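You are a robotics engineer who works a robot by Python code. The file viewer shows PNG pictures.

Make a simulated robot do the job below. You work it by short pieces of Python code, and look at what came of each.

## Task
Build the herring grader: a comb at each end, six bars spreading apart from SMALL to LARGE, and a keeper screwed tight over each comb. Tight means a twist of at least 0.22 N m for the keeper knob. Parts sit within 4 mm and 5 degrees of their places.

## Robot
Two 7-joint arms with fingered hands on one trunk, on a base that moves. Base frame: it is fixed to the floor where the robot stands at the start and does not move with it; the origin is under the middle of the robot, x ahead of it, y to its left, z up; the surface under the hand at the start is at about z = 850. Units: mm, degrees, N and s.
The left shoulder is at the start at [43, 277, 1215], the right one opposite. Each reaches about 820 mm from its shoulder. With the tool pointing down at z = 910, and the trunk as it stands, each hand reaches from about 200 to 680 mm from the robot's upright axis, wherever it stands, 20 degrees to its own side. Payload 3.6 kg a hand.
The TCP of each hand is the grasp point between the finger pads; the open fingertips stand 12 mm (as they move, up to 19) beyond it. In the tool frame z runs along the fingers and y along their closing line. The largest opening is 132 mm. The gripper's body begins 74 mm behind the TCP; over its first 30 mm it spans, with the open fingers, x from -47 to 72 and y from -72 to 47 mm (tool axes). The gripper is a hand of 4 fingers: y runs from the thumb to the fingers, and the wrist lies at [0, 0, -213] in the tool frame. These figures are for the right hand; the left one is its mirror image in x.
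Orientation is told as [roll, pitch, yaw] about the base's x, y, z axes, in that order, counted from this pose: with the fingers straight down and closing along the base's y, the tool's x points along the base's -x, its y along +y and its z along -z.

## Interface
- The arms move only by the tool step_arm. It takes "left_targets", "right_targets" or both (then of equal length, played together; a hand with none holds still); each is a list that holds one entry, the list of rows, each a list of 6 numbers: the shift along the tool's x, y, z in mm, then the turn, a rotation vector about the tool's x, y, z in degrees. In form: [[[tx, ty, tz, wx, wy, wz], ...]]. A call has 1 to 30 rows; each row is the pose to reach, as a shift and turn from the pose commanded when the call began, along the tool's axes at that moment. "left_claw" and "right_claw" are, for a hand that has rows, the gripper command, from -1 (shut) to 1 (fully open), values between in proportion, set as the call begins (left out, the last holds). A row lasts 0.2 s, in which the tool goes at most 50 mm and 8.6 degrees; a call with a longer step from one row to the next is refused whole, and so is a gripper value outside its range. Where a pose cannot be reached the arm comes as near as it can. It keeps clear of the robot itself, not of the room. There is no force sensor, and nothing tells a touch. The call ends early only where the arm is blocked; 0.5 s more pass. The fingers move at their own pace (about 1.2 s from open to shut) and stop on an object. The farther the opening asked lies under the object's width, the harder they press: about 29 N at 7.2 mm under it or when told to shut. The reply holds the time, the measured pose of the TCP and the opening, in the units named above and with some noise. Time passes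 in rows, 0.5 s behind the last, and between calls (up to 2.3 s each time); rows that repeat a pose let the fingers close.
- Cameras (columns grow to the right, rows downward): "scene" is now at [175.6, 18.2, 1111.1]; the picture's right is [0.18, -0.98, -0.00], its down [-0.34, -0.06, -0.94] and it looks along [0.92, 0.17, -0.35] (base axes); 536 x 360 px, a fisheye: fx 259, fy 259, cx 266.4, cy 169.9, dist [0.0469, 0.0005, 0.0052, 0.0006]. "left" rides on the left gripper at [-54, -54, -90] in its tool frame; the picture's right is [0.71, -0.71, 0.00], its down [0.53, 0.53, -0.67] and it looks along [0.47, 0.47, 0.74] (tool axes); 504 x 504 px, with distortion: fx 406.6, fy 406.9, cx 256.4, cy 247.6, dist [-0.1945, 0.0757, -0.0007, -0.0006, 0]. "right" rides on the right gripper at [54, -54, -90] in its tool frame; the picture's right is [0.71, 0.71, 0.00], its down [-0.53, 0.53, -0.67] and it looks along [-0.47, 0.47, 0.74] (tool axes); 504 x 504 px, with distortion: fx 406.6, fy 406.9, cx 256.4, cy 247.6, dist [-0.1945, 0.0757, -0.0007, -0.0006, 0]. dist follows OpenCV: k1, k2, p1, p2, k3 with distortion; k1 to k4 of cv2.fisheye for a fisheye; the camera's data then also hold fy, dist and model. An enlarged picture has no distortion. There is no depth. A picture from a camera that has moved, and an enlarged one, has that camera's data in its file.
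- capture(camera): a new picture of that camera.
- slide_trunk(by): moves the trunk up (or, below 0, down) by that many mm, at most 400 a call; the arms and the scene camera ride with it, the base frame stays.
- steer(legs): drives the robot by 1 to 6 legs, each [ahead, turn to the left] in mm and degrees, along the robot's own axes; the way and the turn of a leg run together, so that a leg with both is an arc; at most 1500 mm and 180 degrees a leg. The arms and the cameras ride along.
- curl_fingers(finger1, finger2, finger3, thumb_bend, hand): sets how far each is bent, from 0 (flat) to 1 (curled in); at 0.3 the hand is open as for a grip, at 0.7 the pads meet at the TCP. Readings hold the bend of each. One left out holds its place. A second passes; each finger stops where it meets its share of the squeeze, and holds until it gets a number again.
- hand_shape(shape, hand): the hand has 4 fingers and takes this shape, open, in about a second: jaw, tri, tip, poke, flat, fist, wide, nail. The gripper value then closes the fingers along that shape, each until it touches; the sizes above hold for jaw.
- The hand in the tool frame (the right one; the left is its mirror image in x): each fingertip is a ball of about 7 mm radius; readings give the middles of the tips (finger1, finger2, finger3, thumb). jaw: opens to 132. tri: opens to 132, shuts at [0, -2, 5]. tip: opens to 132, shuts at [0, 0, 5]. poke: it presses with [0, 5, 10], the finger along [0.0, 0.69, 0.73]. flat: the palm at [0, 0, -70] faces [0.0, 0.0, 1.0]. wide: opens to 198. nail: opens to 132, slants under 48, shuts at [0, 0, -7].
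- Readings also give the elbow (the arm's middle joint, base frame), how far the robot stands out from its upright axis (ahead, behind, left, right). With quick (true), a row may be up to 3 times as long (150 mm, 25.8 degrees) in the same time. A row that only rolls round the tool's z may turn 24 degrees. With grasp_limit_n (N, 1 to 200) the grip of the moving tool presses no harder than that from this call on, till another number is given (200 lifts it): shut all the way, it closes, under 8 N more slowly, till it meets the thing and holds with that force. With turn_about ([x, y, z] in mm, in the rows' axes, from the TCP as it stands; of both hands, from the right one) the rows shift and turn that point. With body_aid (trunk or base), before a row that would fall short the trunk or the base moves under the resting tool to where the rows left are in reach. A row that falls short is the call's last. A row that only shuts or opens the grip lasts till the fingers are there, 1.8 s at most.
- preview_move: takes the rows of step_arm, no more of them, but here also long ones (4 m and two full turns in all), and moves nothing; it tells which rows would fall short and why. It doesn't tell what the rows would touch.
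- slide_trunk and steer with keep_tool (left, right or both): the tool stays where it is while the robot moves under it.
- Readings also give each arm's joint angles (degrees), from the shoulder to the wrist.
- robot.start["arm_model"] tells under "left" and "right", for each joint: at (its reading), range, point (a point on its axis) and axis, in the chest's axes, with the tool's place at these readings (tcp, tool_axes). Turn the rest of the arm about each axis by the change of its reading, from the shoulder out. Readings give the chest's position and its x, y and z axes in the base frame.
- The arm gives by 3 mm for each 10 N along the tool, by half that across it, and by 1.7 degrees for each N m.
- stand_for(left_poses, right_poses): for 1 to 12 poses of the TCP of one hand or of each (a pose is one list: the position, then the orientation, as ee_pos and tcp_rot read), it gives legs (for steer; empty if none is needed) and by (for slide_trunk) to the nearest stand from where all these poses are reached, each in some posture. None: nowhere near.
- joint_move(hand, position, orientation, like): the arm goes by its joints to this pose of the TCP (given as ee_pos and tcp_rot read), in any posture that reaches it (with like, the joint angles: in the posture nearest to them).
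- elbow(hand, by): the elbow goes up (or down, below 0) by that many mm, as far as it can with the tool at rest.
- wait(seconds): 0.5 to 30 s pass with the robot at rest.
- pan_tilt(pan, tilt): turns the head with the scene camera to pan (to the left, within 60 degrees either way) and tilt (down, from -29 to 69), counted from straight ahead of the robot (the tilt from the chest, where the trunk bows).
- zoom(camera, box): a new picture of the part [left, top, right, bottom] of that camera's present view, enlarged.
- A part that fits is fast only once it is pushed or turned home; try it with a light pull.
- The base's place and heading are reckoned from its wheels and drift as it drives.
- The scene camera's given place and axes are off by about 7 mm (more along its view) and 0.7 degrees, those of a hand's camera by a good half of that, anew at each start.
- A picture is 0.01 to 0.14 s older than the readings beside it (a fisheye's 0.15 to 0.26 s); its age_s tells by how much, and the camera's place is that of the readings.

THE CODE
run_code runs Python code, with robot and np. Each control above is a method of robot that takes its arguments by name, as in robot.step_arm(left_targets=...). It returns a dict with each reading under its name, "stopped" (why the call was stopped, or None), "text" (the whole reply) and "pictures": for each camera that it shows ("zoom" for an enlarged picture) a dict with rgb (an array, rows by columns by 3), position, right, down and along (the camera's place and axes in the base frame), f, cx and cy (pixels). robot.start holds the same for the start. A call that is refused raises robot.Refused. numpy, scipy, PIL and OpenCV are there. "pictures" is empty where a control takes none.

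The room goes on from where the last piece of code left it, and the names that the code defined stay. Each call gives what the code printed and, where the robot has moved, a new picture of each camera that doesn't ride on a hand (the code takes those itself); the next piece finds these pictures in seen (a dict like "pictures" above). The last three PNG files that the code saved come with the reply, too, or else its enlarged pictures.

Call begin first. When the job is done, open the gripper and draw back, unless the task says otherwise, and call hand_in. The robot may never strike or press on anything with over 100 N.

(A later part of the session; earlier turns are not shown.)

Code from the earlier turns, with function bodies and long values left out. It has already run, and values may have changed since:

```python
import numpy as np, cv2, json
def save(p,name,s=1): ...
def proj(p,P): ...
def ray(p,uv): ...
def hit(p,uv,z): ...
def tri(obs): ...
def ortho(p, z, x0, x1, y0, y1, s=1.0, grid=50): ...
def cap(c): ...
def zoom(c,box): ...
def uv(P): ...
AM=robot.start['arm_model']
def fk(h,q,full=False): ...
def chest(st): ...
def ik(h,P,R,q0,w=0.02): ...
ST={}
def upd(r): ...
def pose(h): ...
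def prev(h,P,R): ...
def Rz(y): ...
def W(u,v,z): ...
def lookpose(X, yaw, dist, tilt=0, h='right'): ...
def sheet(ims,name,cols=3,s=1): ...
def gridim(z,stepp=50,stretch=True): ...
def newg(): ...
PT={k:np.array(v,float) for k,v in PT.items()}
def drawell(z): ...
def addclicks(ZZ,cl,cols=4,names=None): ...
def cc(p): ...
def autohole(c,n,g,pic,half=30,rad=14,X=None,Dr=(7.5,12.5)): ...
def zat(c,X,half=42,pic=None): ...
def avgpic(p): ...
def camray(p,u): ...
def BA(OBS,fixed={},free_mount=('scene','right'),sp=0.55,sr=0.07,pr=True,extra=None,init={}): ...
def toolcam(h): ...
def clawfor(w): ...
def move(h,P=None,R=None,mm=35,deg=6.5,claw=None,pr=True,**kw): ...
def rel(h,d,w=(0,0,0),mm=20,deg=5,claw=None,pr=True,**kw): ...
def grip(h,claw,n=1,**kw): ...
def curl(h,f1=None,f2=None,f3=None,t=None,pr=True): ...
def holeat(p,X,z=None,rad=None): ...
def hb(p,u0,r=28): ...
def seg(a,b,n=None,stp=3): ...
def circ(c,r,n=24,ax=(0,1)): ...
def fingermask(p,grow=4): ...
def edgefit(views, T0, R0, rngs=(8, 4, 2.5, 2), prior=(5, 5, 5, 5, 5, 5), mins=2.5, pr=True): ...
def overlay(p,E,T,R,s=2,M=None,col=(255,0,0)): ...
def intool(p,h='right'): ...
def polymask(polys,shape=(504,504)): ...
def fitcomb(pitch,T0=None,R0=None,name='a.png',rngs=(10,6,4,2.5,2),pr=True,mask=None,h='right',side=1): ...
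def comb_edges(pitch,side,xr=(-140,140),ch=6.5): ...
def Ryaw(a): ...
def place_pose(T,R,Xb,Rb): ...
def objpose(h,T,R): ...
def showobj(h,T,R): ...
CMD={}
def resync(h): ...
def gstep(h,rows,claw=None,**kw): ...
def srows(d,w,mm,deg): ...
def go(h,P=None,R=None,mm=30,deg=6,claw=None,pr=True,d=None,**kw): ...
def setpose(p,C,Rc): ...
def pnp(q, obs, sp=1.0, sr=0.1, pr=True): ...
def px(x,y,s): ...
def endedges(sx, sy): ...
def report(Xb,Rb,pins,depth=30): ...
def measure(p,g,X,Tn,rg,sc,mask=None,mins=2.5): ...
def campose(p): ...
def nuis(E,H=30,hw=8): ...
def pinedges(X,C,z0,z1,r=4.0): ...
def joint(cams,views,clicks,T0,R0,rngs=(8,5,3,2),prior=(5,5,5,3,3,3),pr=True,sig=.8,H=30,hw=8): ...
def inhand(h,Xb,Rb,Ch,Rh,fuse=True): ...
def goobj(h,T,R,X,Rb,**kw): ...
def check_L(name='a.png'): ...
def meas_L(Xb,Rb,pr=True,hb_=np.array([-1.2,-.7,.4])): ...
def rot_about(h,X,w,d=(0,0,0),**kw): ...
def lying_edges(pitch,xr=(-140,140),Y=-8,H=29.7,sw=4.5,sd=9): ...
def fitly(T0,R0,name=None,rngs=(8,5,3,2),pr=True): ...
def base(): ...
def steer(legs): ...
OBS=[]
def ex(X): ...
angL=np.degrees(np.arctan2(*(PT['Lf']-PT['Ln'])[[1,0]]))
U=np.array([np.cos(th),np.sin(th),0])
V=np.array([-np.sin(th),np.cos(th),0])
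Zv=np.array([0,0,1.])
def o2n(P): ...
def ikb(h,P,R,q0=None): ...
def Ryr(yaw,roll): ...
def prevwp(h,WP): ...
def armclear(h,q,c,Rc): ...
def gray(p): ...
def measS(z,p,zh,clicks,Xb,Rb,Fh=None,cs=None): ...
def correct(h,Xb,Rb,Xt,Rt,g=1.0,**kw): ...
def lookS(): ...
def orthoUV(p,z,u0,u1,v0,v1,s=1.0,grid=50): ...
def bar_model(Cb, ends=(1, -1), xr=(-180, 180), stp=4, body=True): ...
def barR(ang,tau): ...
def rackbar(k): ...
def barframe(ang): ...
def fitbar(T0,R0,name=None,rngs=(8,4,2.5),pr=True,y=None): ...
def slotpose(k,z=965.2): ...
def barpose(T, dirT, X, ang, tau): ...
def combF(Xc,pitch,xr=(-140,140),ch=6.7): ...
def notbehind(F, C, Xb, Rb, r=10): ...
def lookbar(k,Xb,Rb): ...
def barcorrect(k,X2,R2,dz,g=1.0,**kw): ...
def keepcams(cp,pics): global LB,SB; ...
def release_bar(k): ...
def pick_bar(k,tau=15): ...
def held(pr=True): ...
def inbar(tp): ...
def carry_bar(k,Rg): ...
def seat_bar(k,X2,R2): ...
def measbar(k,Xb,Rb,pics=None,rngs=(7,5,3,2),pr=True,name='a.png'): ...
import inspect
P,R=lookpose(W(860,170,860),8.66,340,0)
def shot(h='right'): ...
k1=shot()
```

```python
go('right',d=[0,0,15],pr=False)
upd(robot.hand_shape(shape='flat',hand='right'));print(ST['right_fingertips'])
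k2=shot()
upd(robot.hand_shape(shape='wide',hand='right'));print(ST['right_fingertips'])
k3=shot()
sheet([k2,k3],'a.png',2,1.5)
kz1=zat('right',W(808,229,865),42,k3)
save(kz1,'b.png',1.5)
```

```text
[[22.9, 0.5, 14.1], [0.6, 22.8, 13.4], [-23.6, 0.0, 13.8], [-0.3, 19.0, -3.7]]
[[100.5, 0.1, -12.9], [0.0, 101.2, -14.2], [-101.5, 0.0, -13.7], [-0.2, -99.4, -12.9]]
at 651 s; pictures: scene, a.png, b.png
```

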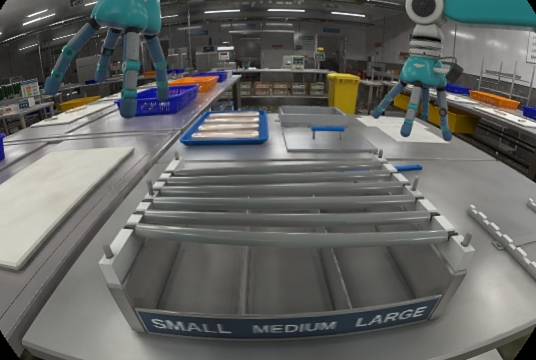

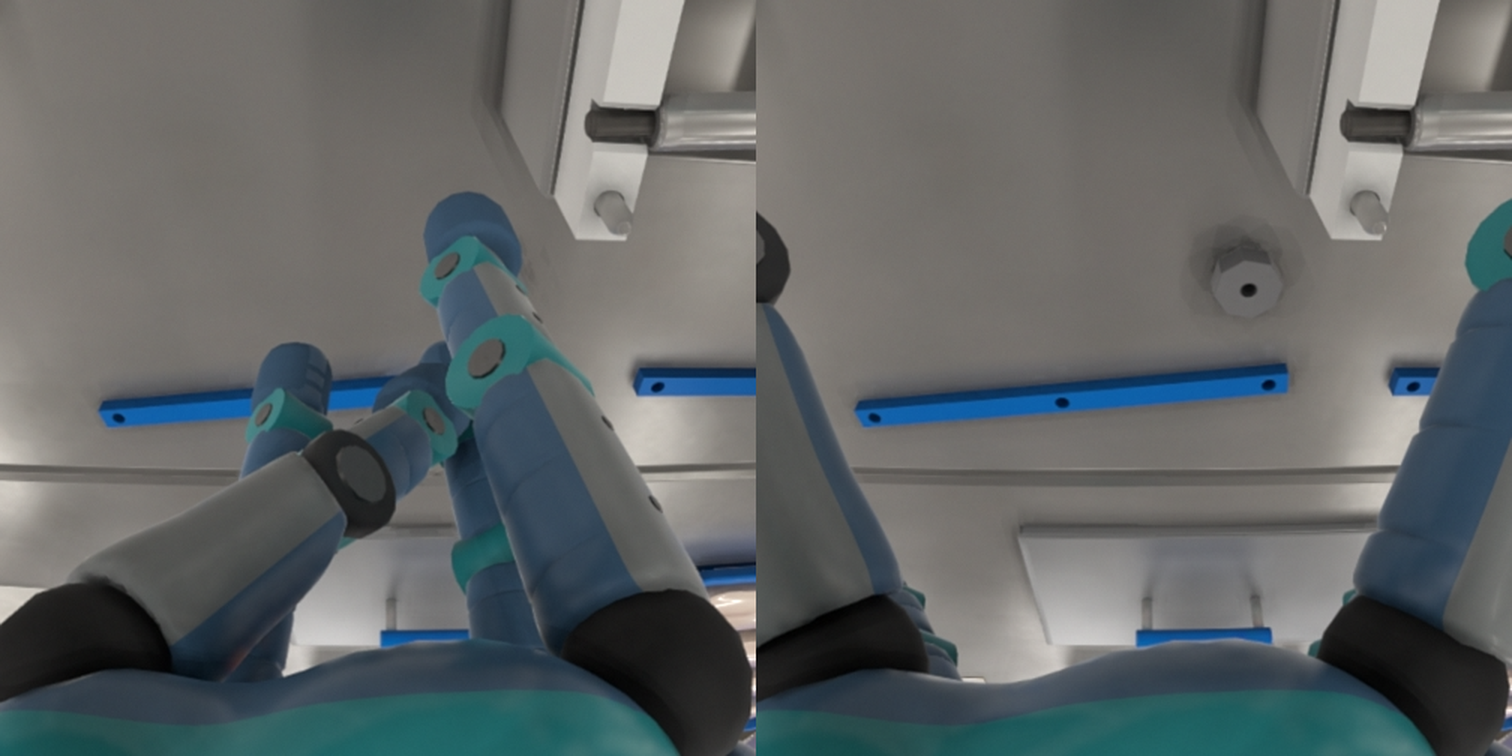

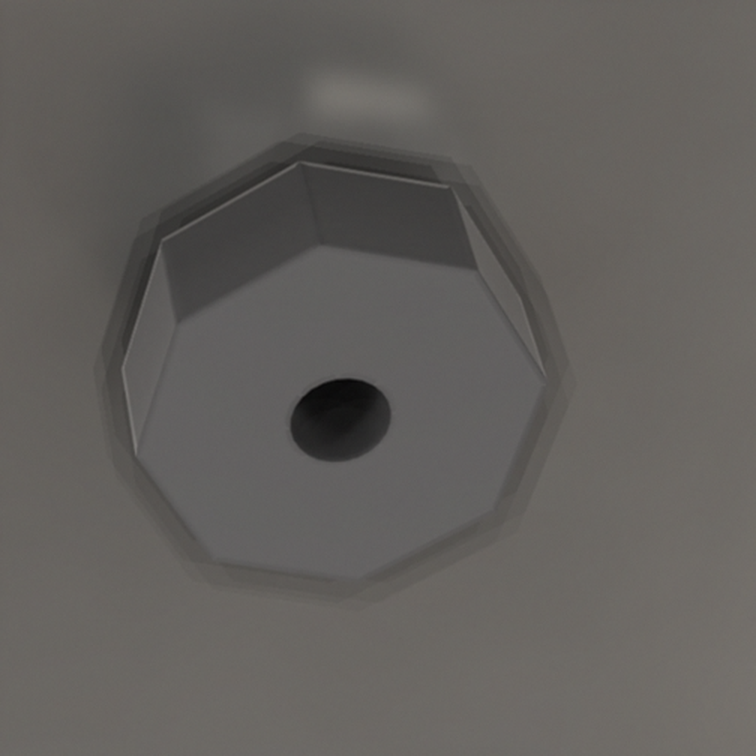

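```python
print(AM['right']['range'])
def hyp(u0,v0,psi,cz,targets,q0=None,h='right'):
    c=W(u0,v0,cz);Rc=Ryaw(psi+angL)
    q=np.array(ST[h+'_joint angles']) if q0 is None else q0
    for n,(P,R) in targets.items():
        q,e=ik(h,Rc.T@(np.array(P)-c),Rc.T@R,q);pts=fk(h,q,True)[2]
        print('%-5s'%n,np.round(q),'err %.1f'%e,'elbow',np.round(uv(c+Rc@pts[3])),'sh',np.round(uv(c+Rc@pts[1])))
print(angL)
for (u0,v0,psi,cz) in [(110,-20,82,1246),(110,-20,82,1320)]:
  for yK in (-90,90):
    print(u0,v0,psi,cz,yK)
    hyp(u0,v0,psi,cz,{'K1':(W(899,122,862),Rz(angL+6.5+yK)),'K1up':(W(899,122,1030),Rz(angL+6.5+yK)),'Ls0':(W(582,238,985),Rz(angL)),'N1':(W(805,230,870),Rz(angL)),'Ls180':(W(582,238,985),Rz(angL+180))})
upd(robot.pan_tilt(pan=-60,tilt=55));s1=cap('scene')
upd(robot.pan_tilt(pan=60,tilt=55));s2=cap('scene')
sheet([s1,s2],'a.png',2,1.7)
```

```text
[[-66.0, 170.0], [-23.0, 147.0], [-147.0, 147.0], [2.0, 144.0], [-164.0, 164.0], [-115.0, 115.0], [-172.0, 172.0]]
8.6610735067466
110 -20 82 1246 -90
K1    [ 27.  91. -76.  56. 126. -52.  35.] err 0.0 elbow [ 706.  -17. 1240.] sh [ 393.  -32. 1250.]
K1up  [ 33. 110. -69.  69. 123. -67.  39.] err 0.0 elbow [ 692.  -56. 1339.] sh [ 393.  -30. 1251.]
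Ls0   [ 45.  98. -61. 125.  88. -69.  32.] err 0.0 elbow [ 702.   -5. 1300.] sh [ 393.  -26. 1253.]
N1    [ 30.  87. -62.  74. 100. -58. -17.] err 0.0 elbow [ 704.    3. 1232.] sh [ 393.  -31. 1250.]
Ls180 [-43. 145.   1. 115. 143. -29. 170.] err 38.6 elbow [ 608.   69. 1440.] sh [ 389.  -54. 1253.]
110 -20 82 1246 90
K1    [  15.   89.  -56.   56.  116.  -56. -142.] err 0.0 elbow [ 705.  -32. 1225.] sh [ 393.  -36. 1248.]
K1up  [  17.  110.  -53.   68.  124.  -68. -140.] err 0.0 elbow [ 693.  -57. 1338.] sh [ 393.  -35. 1248.]
Ls0   [ 31.  95. -45. 124.  87. -74.  32.] err 0.0 elbow [ 705.  -11. 1279.] sh [ 393.  -30. 1250.]
N1    [ 21.  84. -47.  73.  94. -63. -17.] err 0.0 elbow [ 703.   -8. 1212.] sh [ 393.  -34. 1249.]
Ls180 [-43. 145.   1. 115. 143. -29. 170.] err 38.6 elbow [ 608.   69. 1440.] sh [ 389.  -54. 1253.]
110 -20 82 1320 -90
K1    [ 20.  76. -64.  40. 119. -53.  30.] err 0.0 elbow [ 692.   -1. 1236.] sh [ 393.  -34. 1323.]
K1up  [ 20. 102. -61.  66. 122. -60.  39.] err 0.0 elbow [ 702.  -46. 1373.] sh [ 393.  -34. 1323.]
Ls0   [ 34.  89. -59. 120.  77. -66.  34.] err 0.0 elbow [ 704.    7. 1322.] sh [ 393.  -29. 1325.]
N1    [ 23.  75. -54.  62.  93. -56. -21.] err 0.0 elbow [ 692.   15. 1240.] sh [ 393.  -33. 1323.]
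Ls180 [  97.   81. -145.  102.  127.  -33.  170.] err 78.5 elbow [ 670.   95. 1418.] sh [ 389.  -20. 1343.]
110 -20 82 1320 90
K1    [  15.   74.  -50.   39.  109.  -57. -148.] err 0.0 elbow [ 690.  -10. 1226.] sh [ 393.  -35. 1322.]
K1up  [  10.  101.  -48.   65.  119.  -62. -139.] err 0.0 elbow [ 703.  -52. 1366.] sh [ 393.  -37. 1322.]
Ls0   [ 18.  83. -38. 119.  74. -75.  32.] err 0.0 elbow [ 703.  -12. 1280.] sh [ 393.  -35. 1322.]
N1    [ 16.  70. -37.  62.  83. -63. -21.] err 0.0 elbow [ 685.    2. 1215.] sh [ 393.  -35. 1322.]
Ls180 [  97.   81. -145.  102.  127.  -33.  170.] err 78.5 elbow [ 670.   95. 1418.] sh [ 389.  -20. 1343.]
at 655 s; pictures: scene, a.png
```

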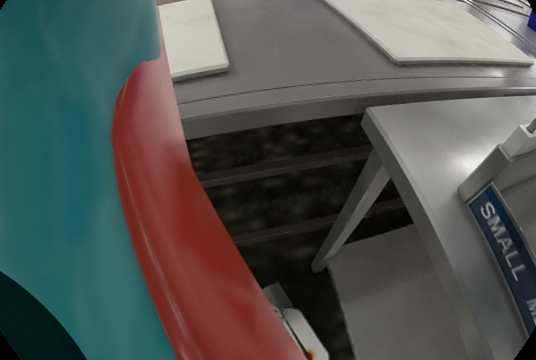

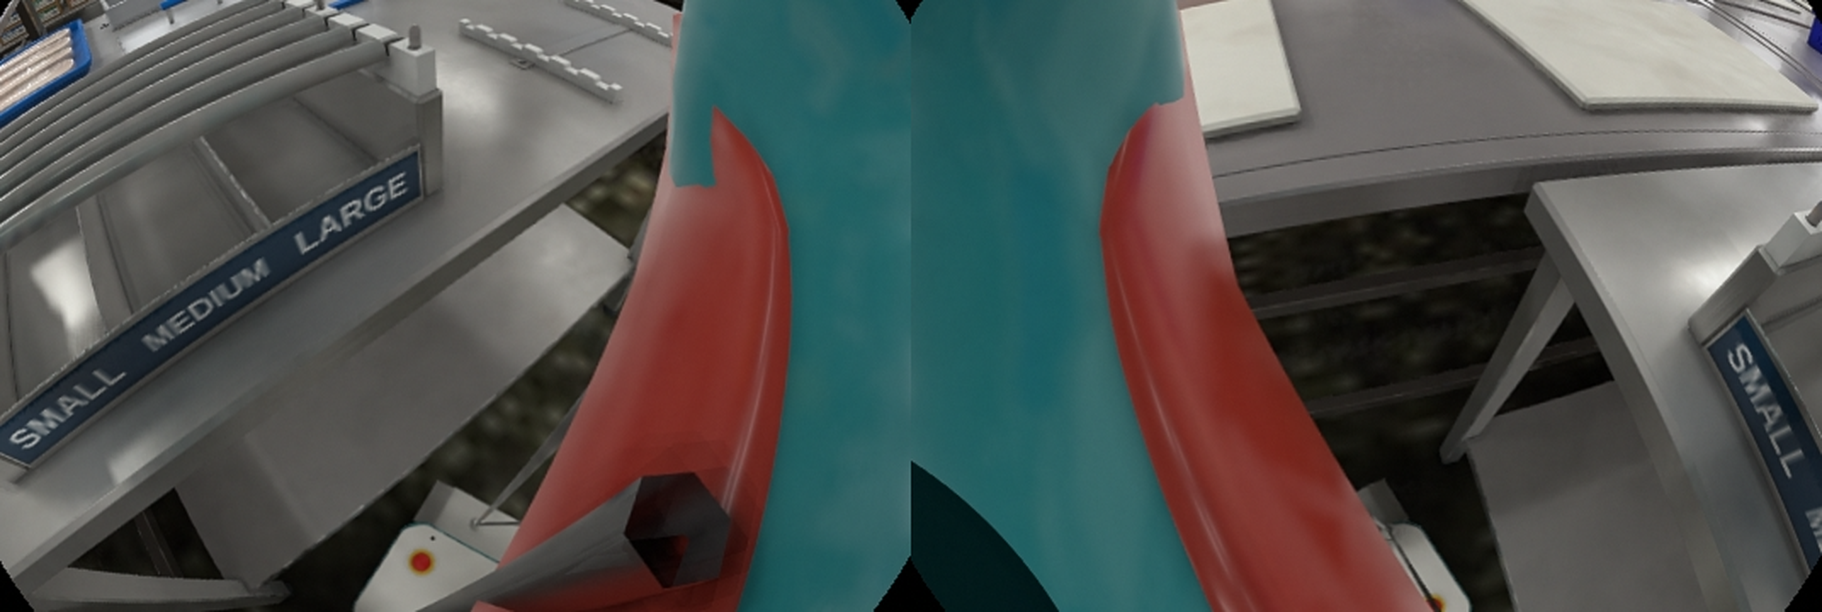

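```python
def RF(a,l,z):
    b=ST['robot x, y, heading'];t=np.radians(b[2]);return np.array([b[0]+a*np.cos(t)-l*np.sin(t),b[1]+a*np.sin(t)+l*np.cos(t),z])
hd=ST['robot x, y, heading'][2]
upd(robot.hand_shape(shape='jaw',hand='right'))
resync('left')
prevwp('left',[(RF(330,340,1110),Rz(hd+118))])
prevwp('right',[(W(680,170,1100),Rz(-36.4)),(RF(330,-400,1110),Rz(hd-100))])
print(robot.start['text'])
```

```text
every row is in reach
left fingertips at the last pose, as now bent (base frame): [[115.0, 942.0, 1106.0], [133.0, 840.0, 1105.0], [234.0, 858.0, 1105.0], [217.0, 960.0, 1106.0]]
every row is in reach
right fingertips at the last pose, as now bent (base frame): [[485.0, 309.0, 1105.0], [573.0, 258.0, 1102.0], [527.0, 167.0, 1105.0], [436.0, 217.0, 1104.0]]
time: 0.0
left_ee_pos: [471.2, 361.2, 1176.9]
left_tcp_rot: [0.0, 0.0, 0.0]
left_gripper_width: 132.1
left_shape: jaw
left_bend: [0.3, 0.3, 0.3, 0.3]
left_fingertips: [[-73.0, 0.0, 4.2], [-0.2, 73.7, 4.6], [73.5, 0.7, 4.6], [-0.1, -72.5, 4.7]]
left_joint angles: [82.2, 70.3, -49.4, 88.9, -81.1, 113.3, -50.3]
left_elbow: [250.9, 505.0, 1277.5]
right_ee_pos: [349.7, -61.7, 1177.4]
right_tcp_rot: [0.0, 0.0, -0.1]
right_gripper_width: 132.0
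right_shape: jaw
right_bend: [0.3, 0.3, 0.3, 0.3]
right_fingertips: [[71.6, 0.3, 4.4], [-0.6, 71.4, 5.0], [-72.5, 0.0, 4.6], [-0.1, -73.4, 5.1]]
right_joint angles: [95.6, 34.4, -50.2, 105.4, 106.5, -110.7, 5.4]
right_elbow: [342.5, -331.3, 1281.3]
trunk travel left (down, up): [-475.0, 201.0]
robot x, y, heading: [-3.4, 0.2, -0.0]
stands out: [552.0, 250.0, 576.0, 392.0]
chest position: [4.2, -0.0, 1197.3]
chest axes: [[0.9999, 0.0, -0.0157], [0.0, 1.0, 0.0], [0.0157, 0.0, 0.9999]]
head pan, tilt: [10.4, 20.2]
at 656 s; pictures: scene
```

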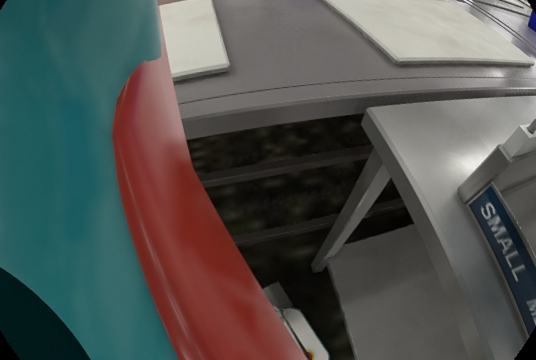

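```python
go('left',RF(330,340,1110),Rz(hd+118),mm=35)
go('right',W(680,170,1100),Rz(-36.4),pr=False)
go('right',RF(250,-450,1110),Rz(hd-165),mm=35,deg=8)
f1=shot()
upd(robot.pan_tilt(pan=-18,tilt=69));s1=shot('scene')
sheet([f1,s1],'a.png',2,1.8)
print(ST['stands out'],ST['right_joint angles'])
```

```text
left meas [ 173.8  899.1 1108.6] [0.1, -0.2, 144.7] cmd-target [-0.92 -0.8  -1.05] inn [-1.23 -1.07 -1.4 ] [0.03 0.22 0.1 ] q [82.1, 92.4, -73.0, 130.5, -75.9, 84.1, 83.4]
right meas [ 456.5  159.2 1111.5] [0.2, 0.0, -138.7] cmd-target [-0.42  0.71  0.87] inn [-0.73  1.23  1.5 ] [-0.15 -0.13 -0.3 ] q [65.3, 122.6, -66.3, 136.2, 108.9, -76.1, 105.0]
[409.0, 260.0, 633.0, 639.0] [65.2, 122.6, -66.4, 136.2, 108.9, -76.0, 104.8]
at 666 s; pictures: scene, a.png
```

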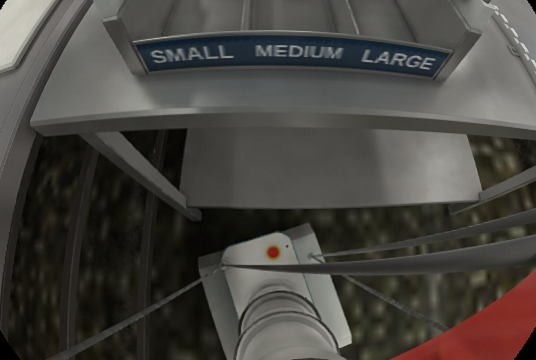

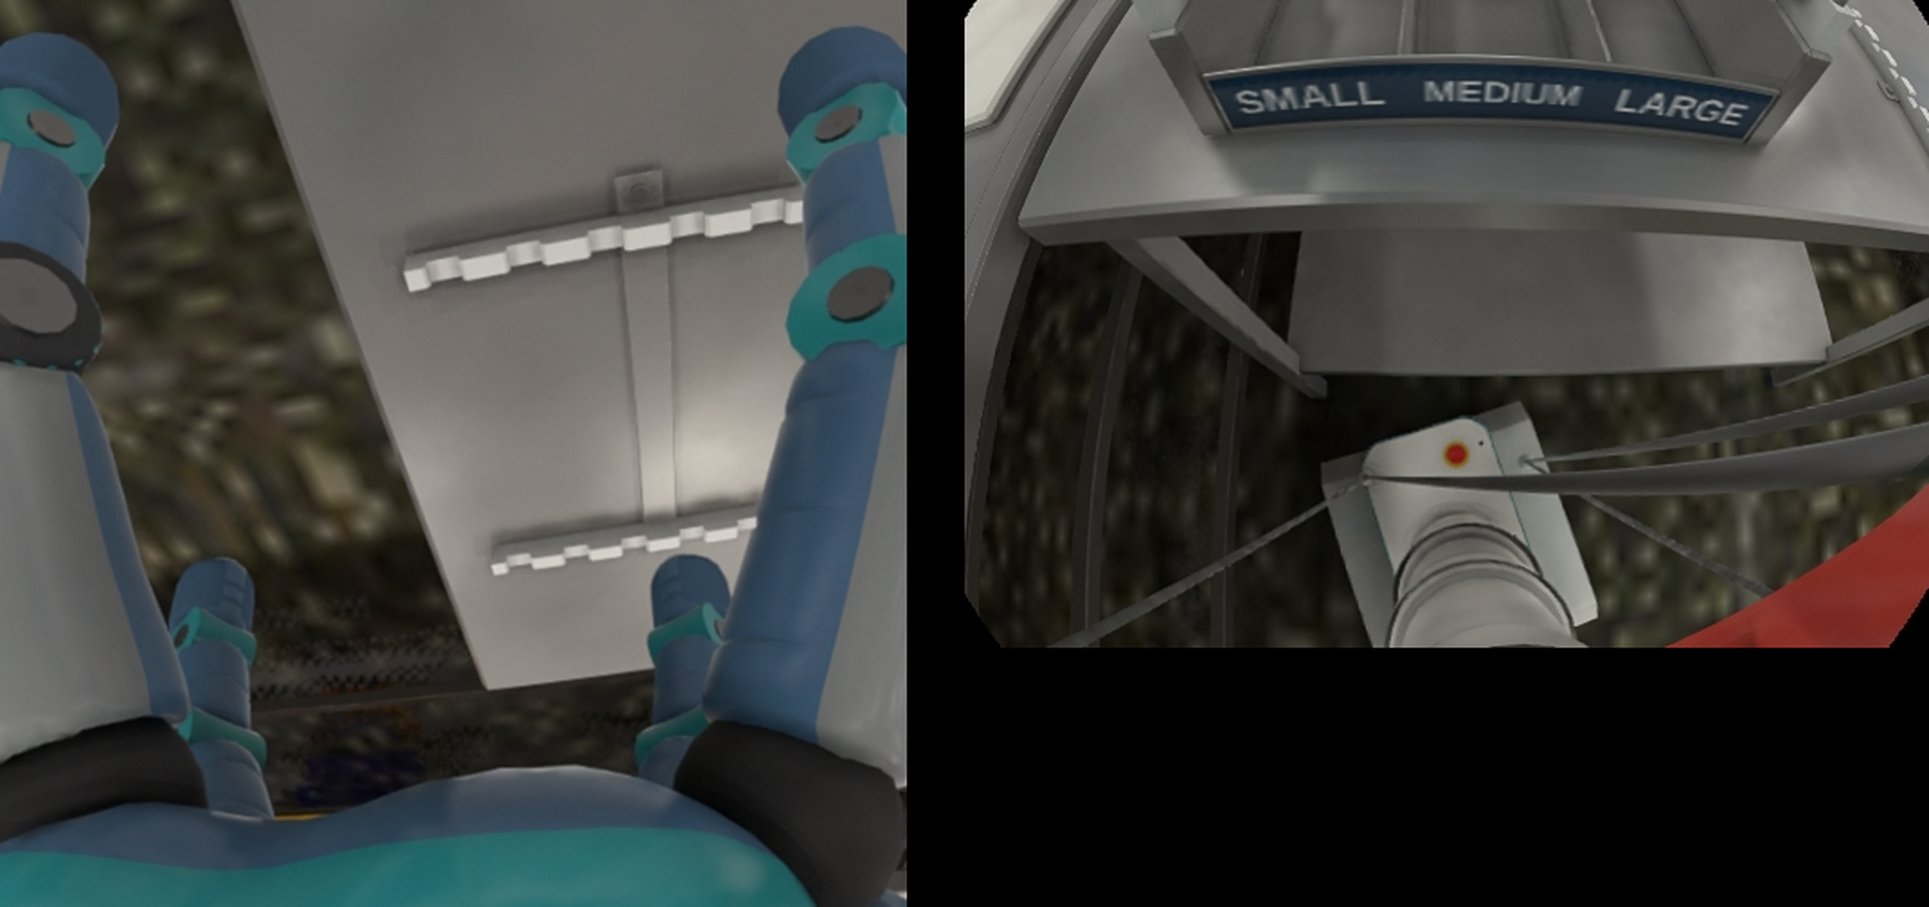

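```python
r=steer([[-120,0]])
r=steer([[0,45]])
upd(robot.pan_tilt(pan=-40,tilt=69));s1=shot('scene')
upd(robot.pan_tilt(pan=50,tilt=20));s2=shot('scene')
l1=shot('left');r1=shot('right')
sheet([s1,s2,l1,r1],'a.png',2,1.4)
```

```text
base uv [-17.83 398.93  18.34] None
base uv [  6.88 388.49  63.84] None
at 674 s; pictures: scene, a.png
```

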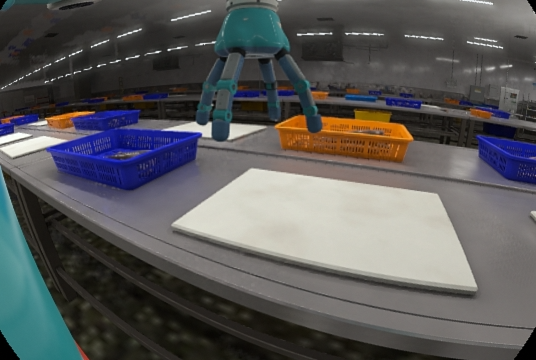

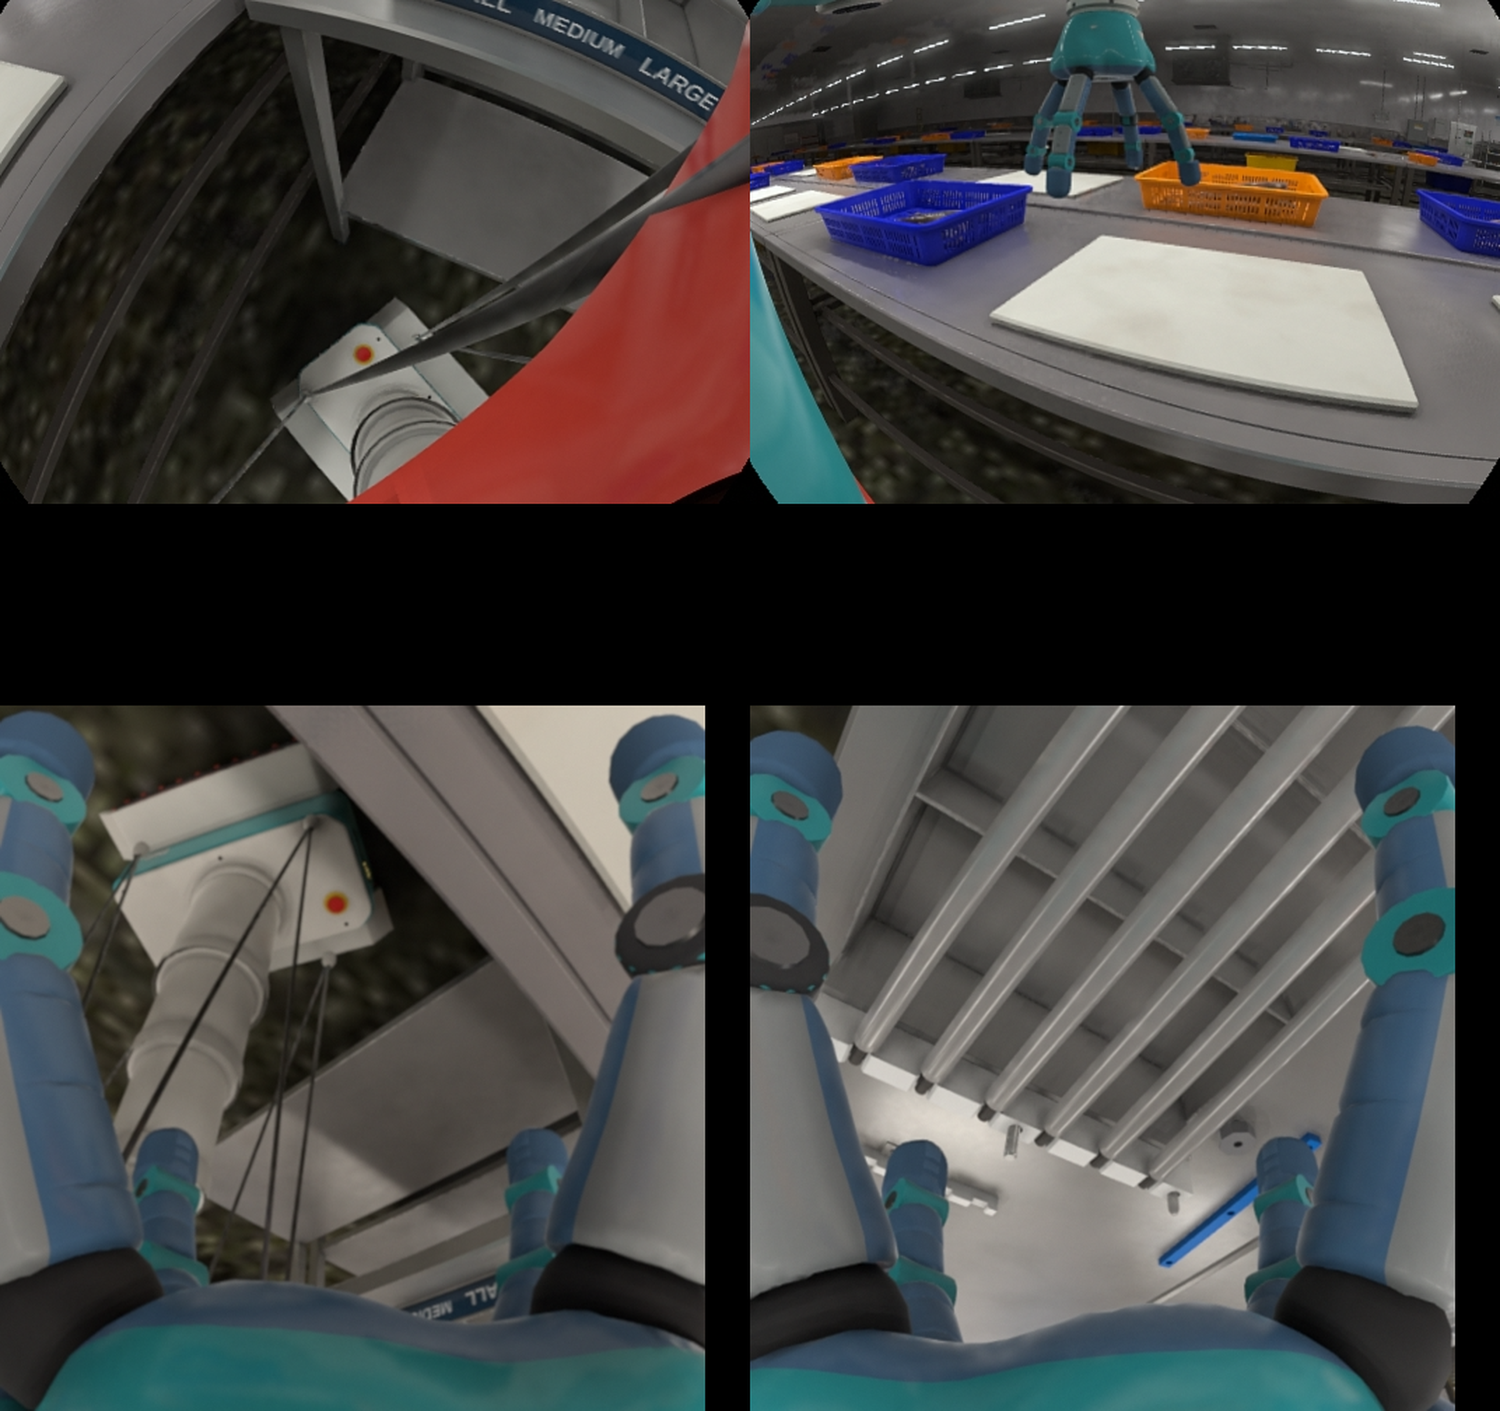

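```python
r=steer([[0,39]])
b=base()
r=steer([[-200,0]])
upd(robot.pan_tilt(pan=-35,tilt=69));s1=shot('scene')
l1=shot('left');r1=shot('right')
sheet([s1,l1,r1],'a.png',3,1.2)
```

```text
base uv [ 29.23 393.79 102.94] None
base uv [ 70.54 198.14 102.44] None
at 681 s; pictures: scene, a.png
```

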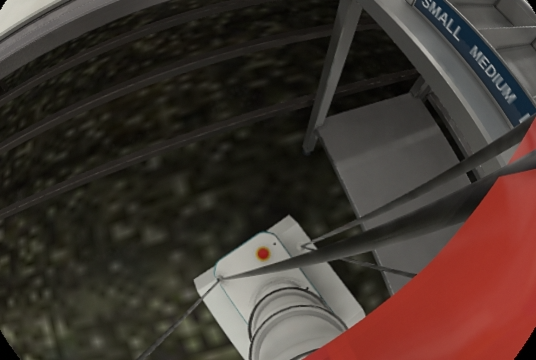

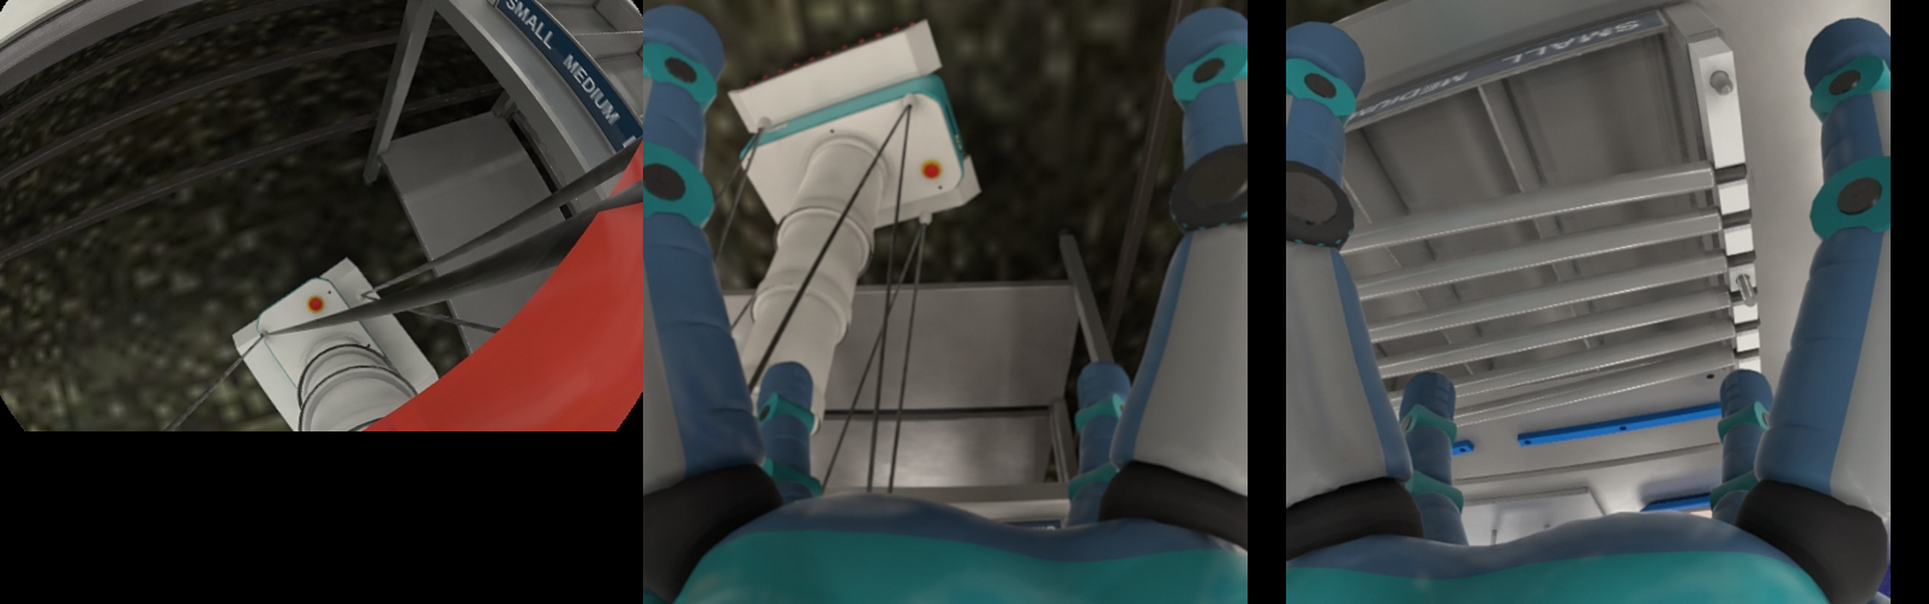

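```python
r=steer([[-205,0]])
s0=shot('scene')
if not r['stopped']: r=steer([[0,-16]])
s1=shot('scene');l1=shot('left')
upd(robot.pan_tilt(pan=-60,tilt=22));s2=shot('scene')
r1=shot('right')
sheet([s0,s1,l1,r1],'a.png',4,.9)
```

```text
base uv [114.22  -4.55 102.24] None
base uv [104.64  -4.31  86.24] None
at 686 s; pictures: scene, a.png
```

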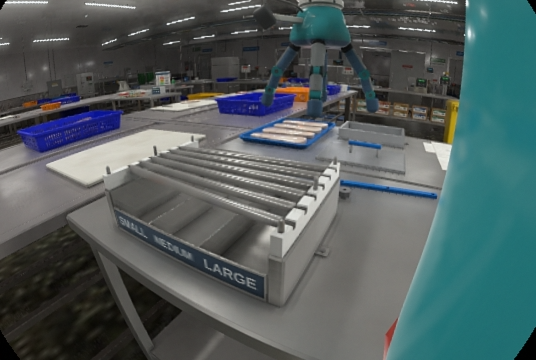

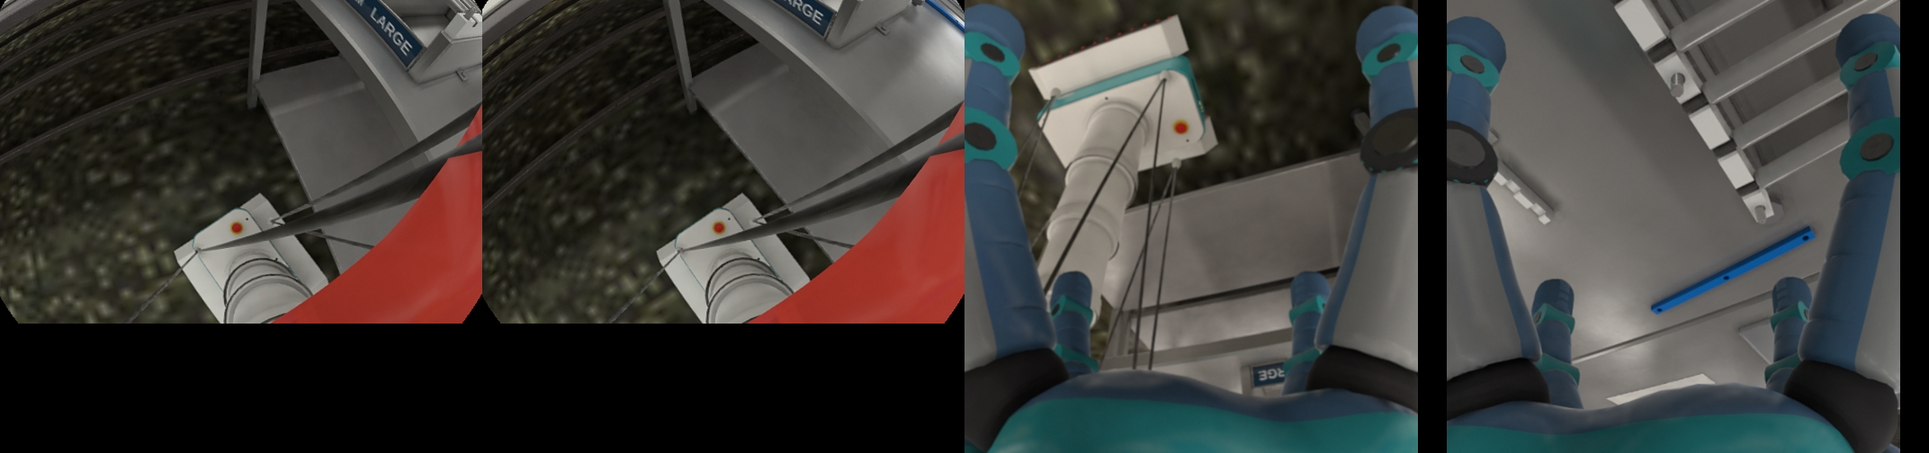

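```python
PT_old={k:v.copy() for k,v in PT.items()}
OBS_prev=list(OBS);OBS=[]
ZZ=[]
def views(c,names,half):
    p=shot(c);g=newg();out=[]
    for n in names:
        z=zat(c,PT[n],half,cc(p));z['g']=g;z['n']=n;out.append(z)
    return out
ZZ+=views('scene',['Ln','Ls','Lf','Ss'],20)
P,R=lookpose(W(600,238,985),angL-0,270,25);print(uv(P))
go('right',P,R,mm=30,deg=6)
p=shot();save(p,'b.png',1.5)
ZZ+=views('right',['Ls','Lf'],30)
sheet([gridim(z) for z in ZZ],'a.png',3);print([z['rgb'].shape for z in ZZ])
print([proj(cc(z),PT[z['n']]) for z in ZZ])
```

```text
[ 553.42  238.   1129.06]
right meas [ 512.3  317.5 1128.9] [-18.3, 17.2, -39.1] cmd-target [ 0.55 -0.61 -0.09] inn [ 1.03 -1.13 -0.16] [-0.16 -0.11  0.07] q [68.8, 122.1, -75.0, 121.9, 133.8, -73.8, 49.5]
[(536, 536, 3), (536, 536, 3), (536, 536, 3), (536, 536, 3), (504, 504, 3), (504, 504, 3)]
[array([267.46, 265.6 ]), array([265.47, 267.45]), array([264.26, 269.56]), array([276.68, 272.98]), array([252.2 , 253.12]), array([252.06, 246.99])]
at 688 s; pictures: scene, b.png, a.png
```

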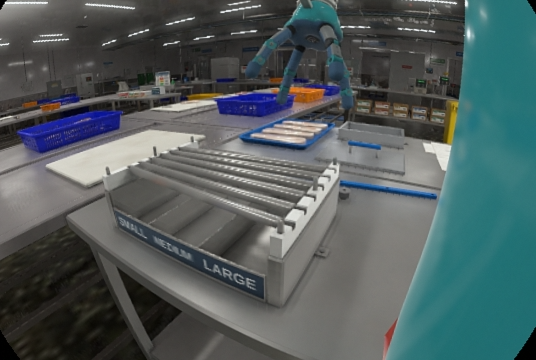

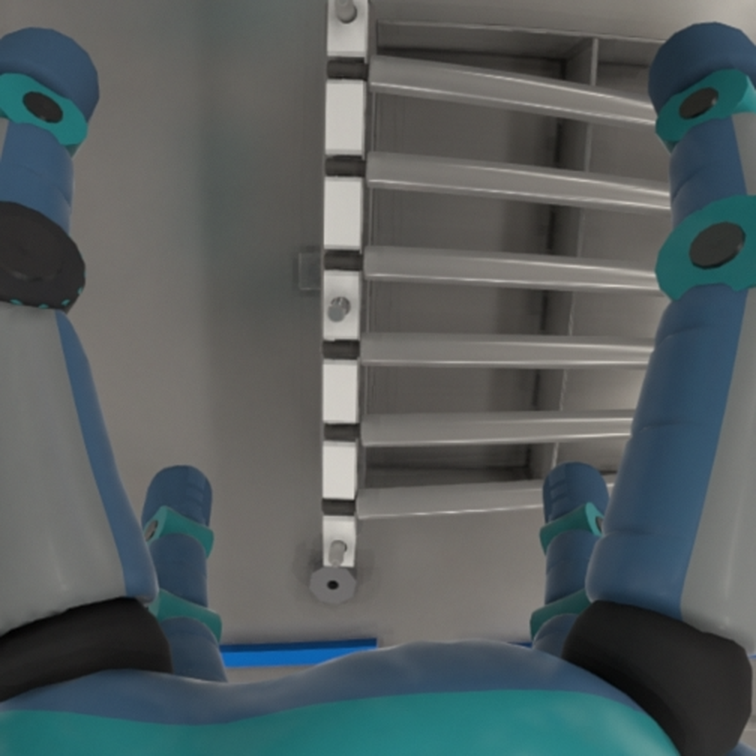

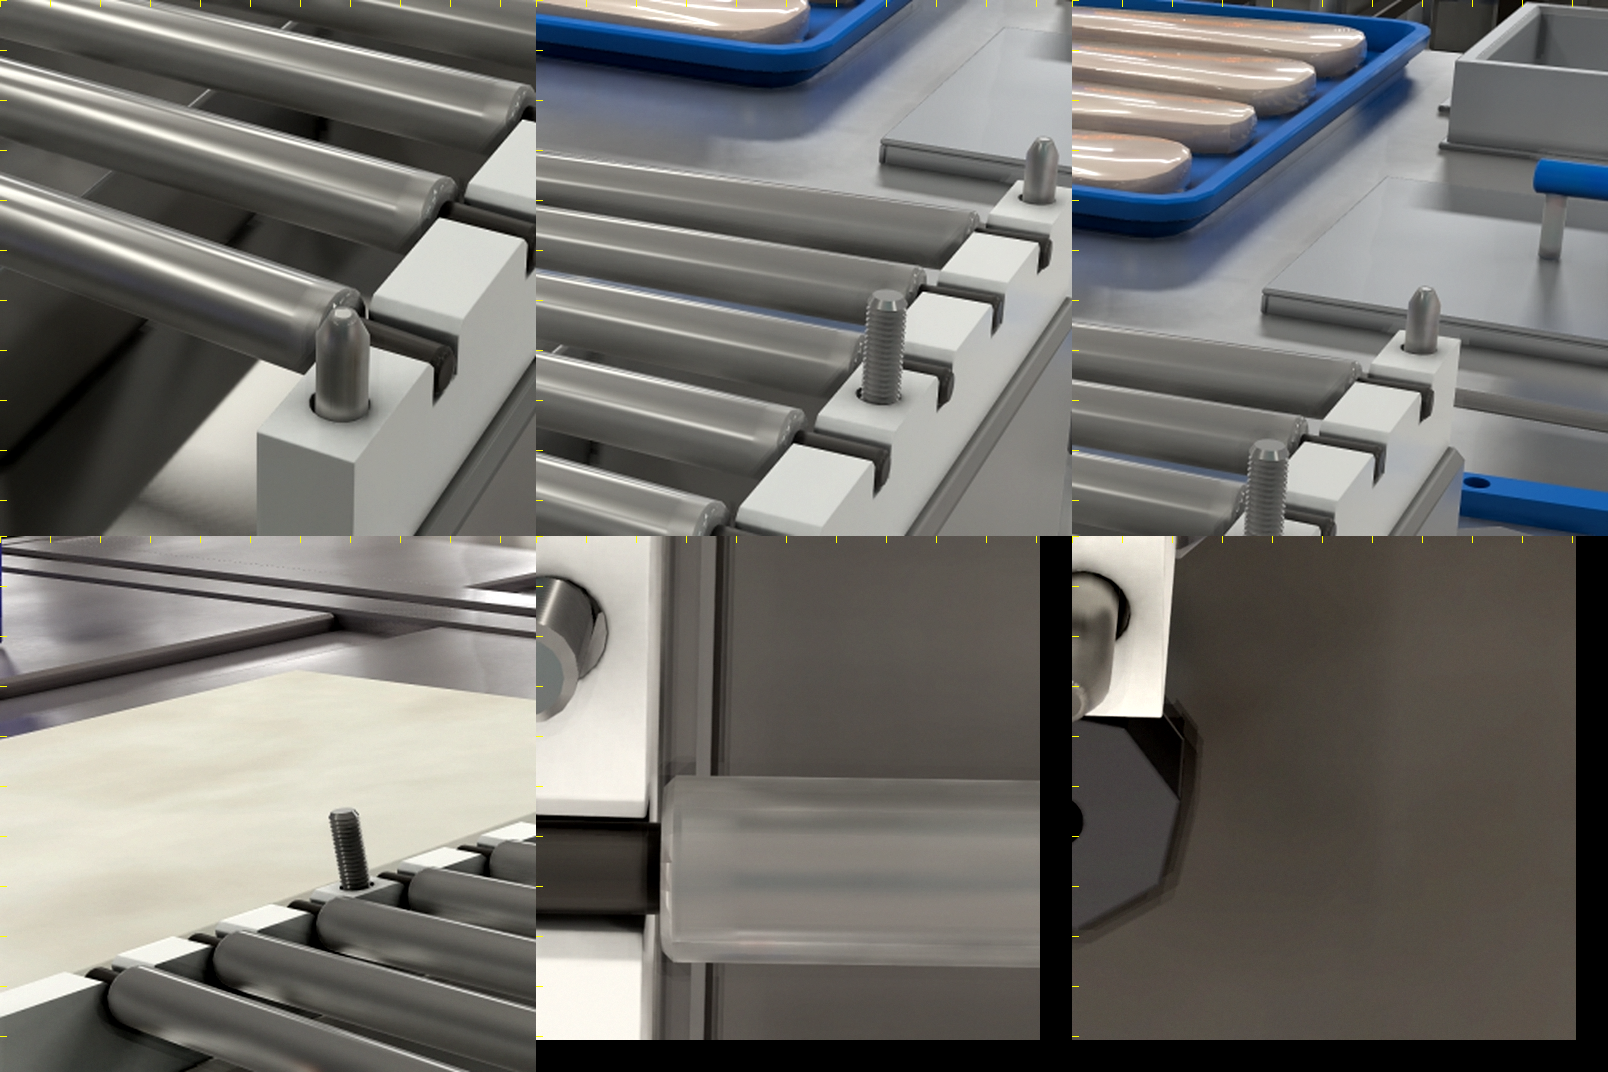

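```python
def rigid2(A,B):
    A=np.array(A)[:,:2];B=np.array(B)[:,:2];a=A-A.mean(0);b=B-B.mean(0)
    t=np.arctan2((a[:,0]*b[:,1]-a[:,1]*b[:,0]).sum(),(a*b).sum());R=Ryaw(np.degrees(t));return R,np.r_[B.mean(0),0]-R@np.r_[A.mean(0),0]
UVP={k:np.array([v@U,v@V,v[2]]) for k,v in PT_old.items()}
O=np.zeros(3)
def W(u,v,z): return O+u*U+v*V+z*Zv
def uv(P): P=np.asarray(P,float)-O;return np.array([P@U,P@V,P[2]])
def orthoUV(p,z,u0,u1,v0,v1,s=1.0,grid=50):
    q=dict(p);Rr=np.array([U,V,Zv]);q['position']=np.asarray(p['position'])-O
    for k in ('position','right','down','along'): q[k]=Rr@np.asarray(q[k])
    return ortho(q,z,u0,u1,v0,v1,s,grid)
def setframe(X):
    global O,U,V,angL
    ns=[n for n in X if n in UVP];R,t=rigid2([UVP[n] for n in ns],[X[n] for n in ns]);O=t;U=R[:,0].copy();V=R[:,1].copy();angL=np.degrees(np.arctan2(U[1],U[0]))
    dz=np.mean([X[n][2]-UVP[n][2] for n in ns])
    for n in UVP: PT[n]=W(*UVP[n])+[0,0,dz]
    print('frame',O,angL,'dz',dz,'res',{n:np.round(X[n]-PT[n],2) for n in ns},'base',base())
X={}
for n,z,a,b in zip(['Ln','Ls','Lf'],ZZ,[(343,313),(352,293),(353,288)],[(347,12),(337,311),(337,562)]):
    X[n],e=tri([(cc(z),a),(cc(p),px(*b,1.5))]);print(n,X[n],e)
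setframe(X)
addclicks(ZZ[:4],[(343,313),(888,293),(1425,288),(344,811)],3)
print(hit(cc(p),px(333,584,1.5),872),uv(hit(cc(p),px(333,584,1.5),872)))
ZZ=views('right',['Ls','Lf'],30)
P,R=lookpose(W(582,238,985),angL-90+10,260,0);print(uv(P))
go('right',P,R,mm=30,deg=8);p2=shot()
ZZ+=views('right',['Ln','Ls','Lf'],30)
ZZ+=views('scene',['Ls'],20)
save(p2,'b.png',1.5)
sheet([gridim(z) for z in ZZ],'a.png',3);print([proj(cc(z),PT[z['n']]) for z in ZZ])
```

```text
Ln [411.03 288.64 984.61] [0.13829930047298755, 0.13829930047282524]
Ls [532.28 301.17 994.58] [0.8496898972847862, 0.8496898972848755]
Lf [659.   316.4  988.25] [0.8195954367853976, 0.8195954367852369]
frame [-17.92   1.04   0.  ] 6.387181706808138 dz 0.5440832568973141 res {'Ln': array([ 4.13,  0.81, -2.54]), 'Ls': array([-1.82, -0.91,  1.45]), 'Lf': array([-2.31,  0.09,  1.09])} base [122.41  -3.28  88.51]
[758.54 317.96 872.  ] [806.9  228.58 872.  ]
[ 565.25  332.98 1088.44]
right meas [ 507.1  394.3 1089. ] [0.0, 0.2, -118.6] cmd-target [ 0.17 -0.3   0.31] inn [ 0.32 -0.54  0.56] [ 0.18 -0.1   0.01] q [64.2, 101.2, -63.3, 121.2, 101.8, -81.6, 159.4]
[array([254.25, 253.46]), array([255.44, 246.5 ]), array([258.56, 254.99]), array([252.33, 251.59]), array([245.28, 248.89]), array([265.2 , 267.01])]
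at 691 s; pictures: scene, b.png, a.png
```

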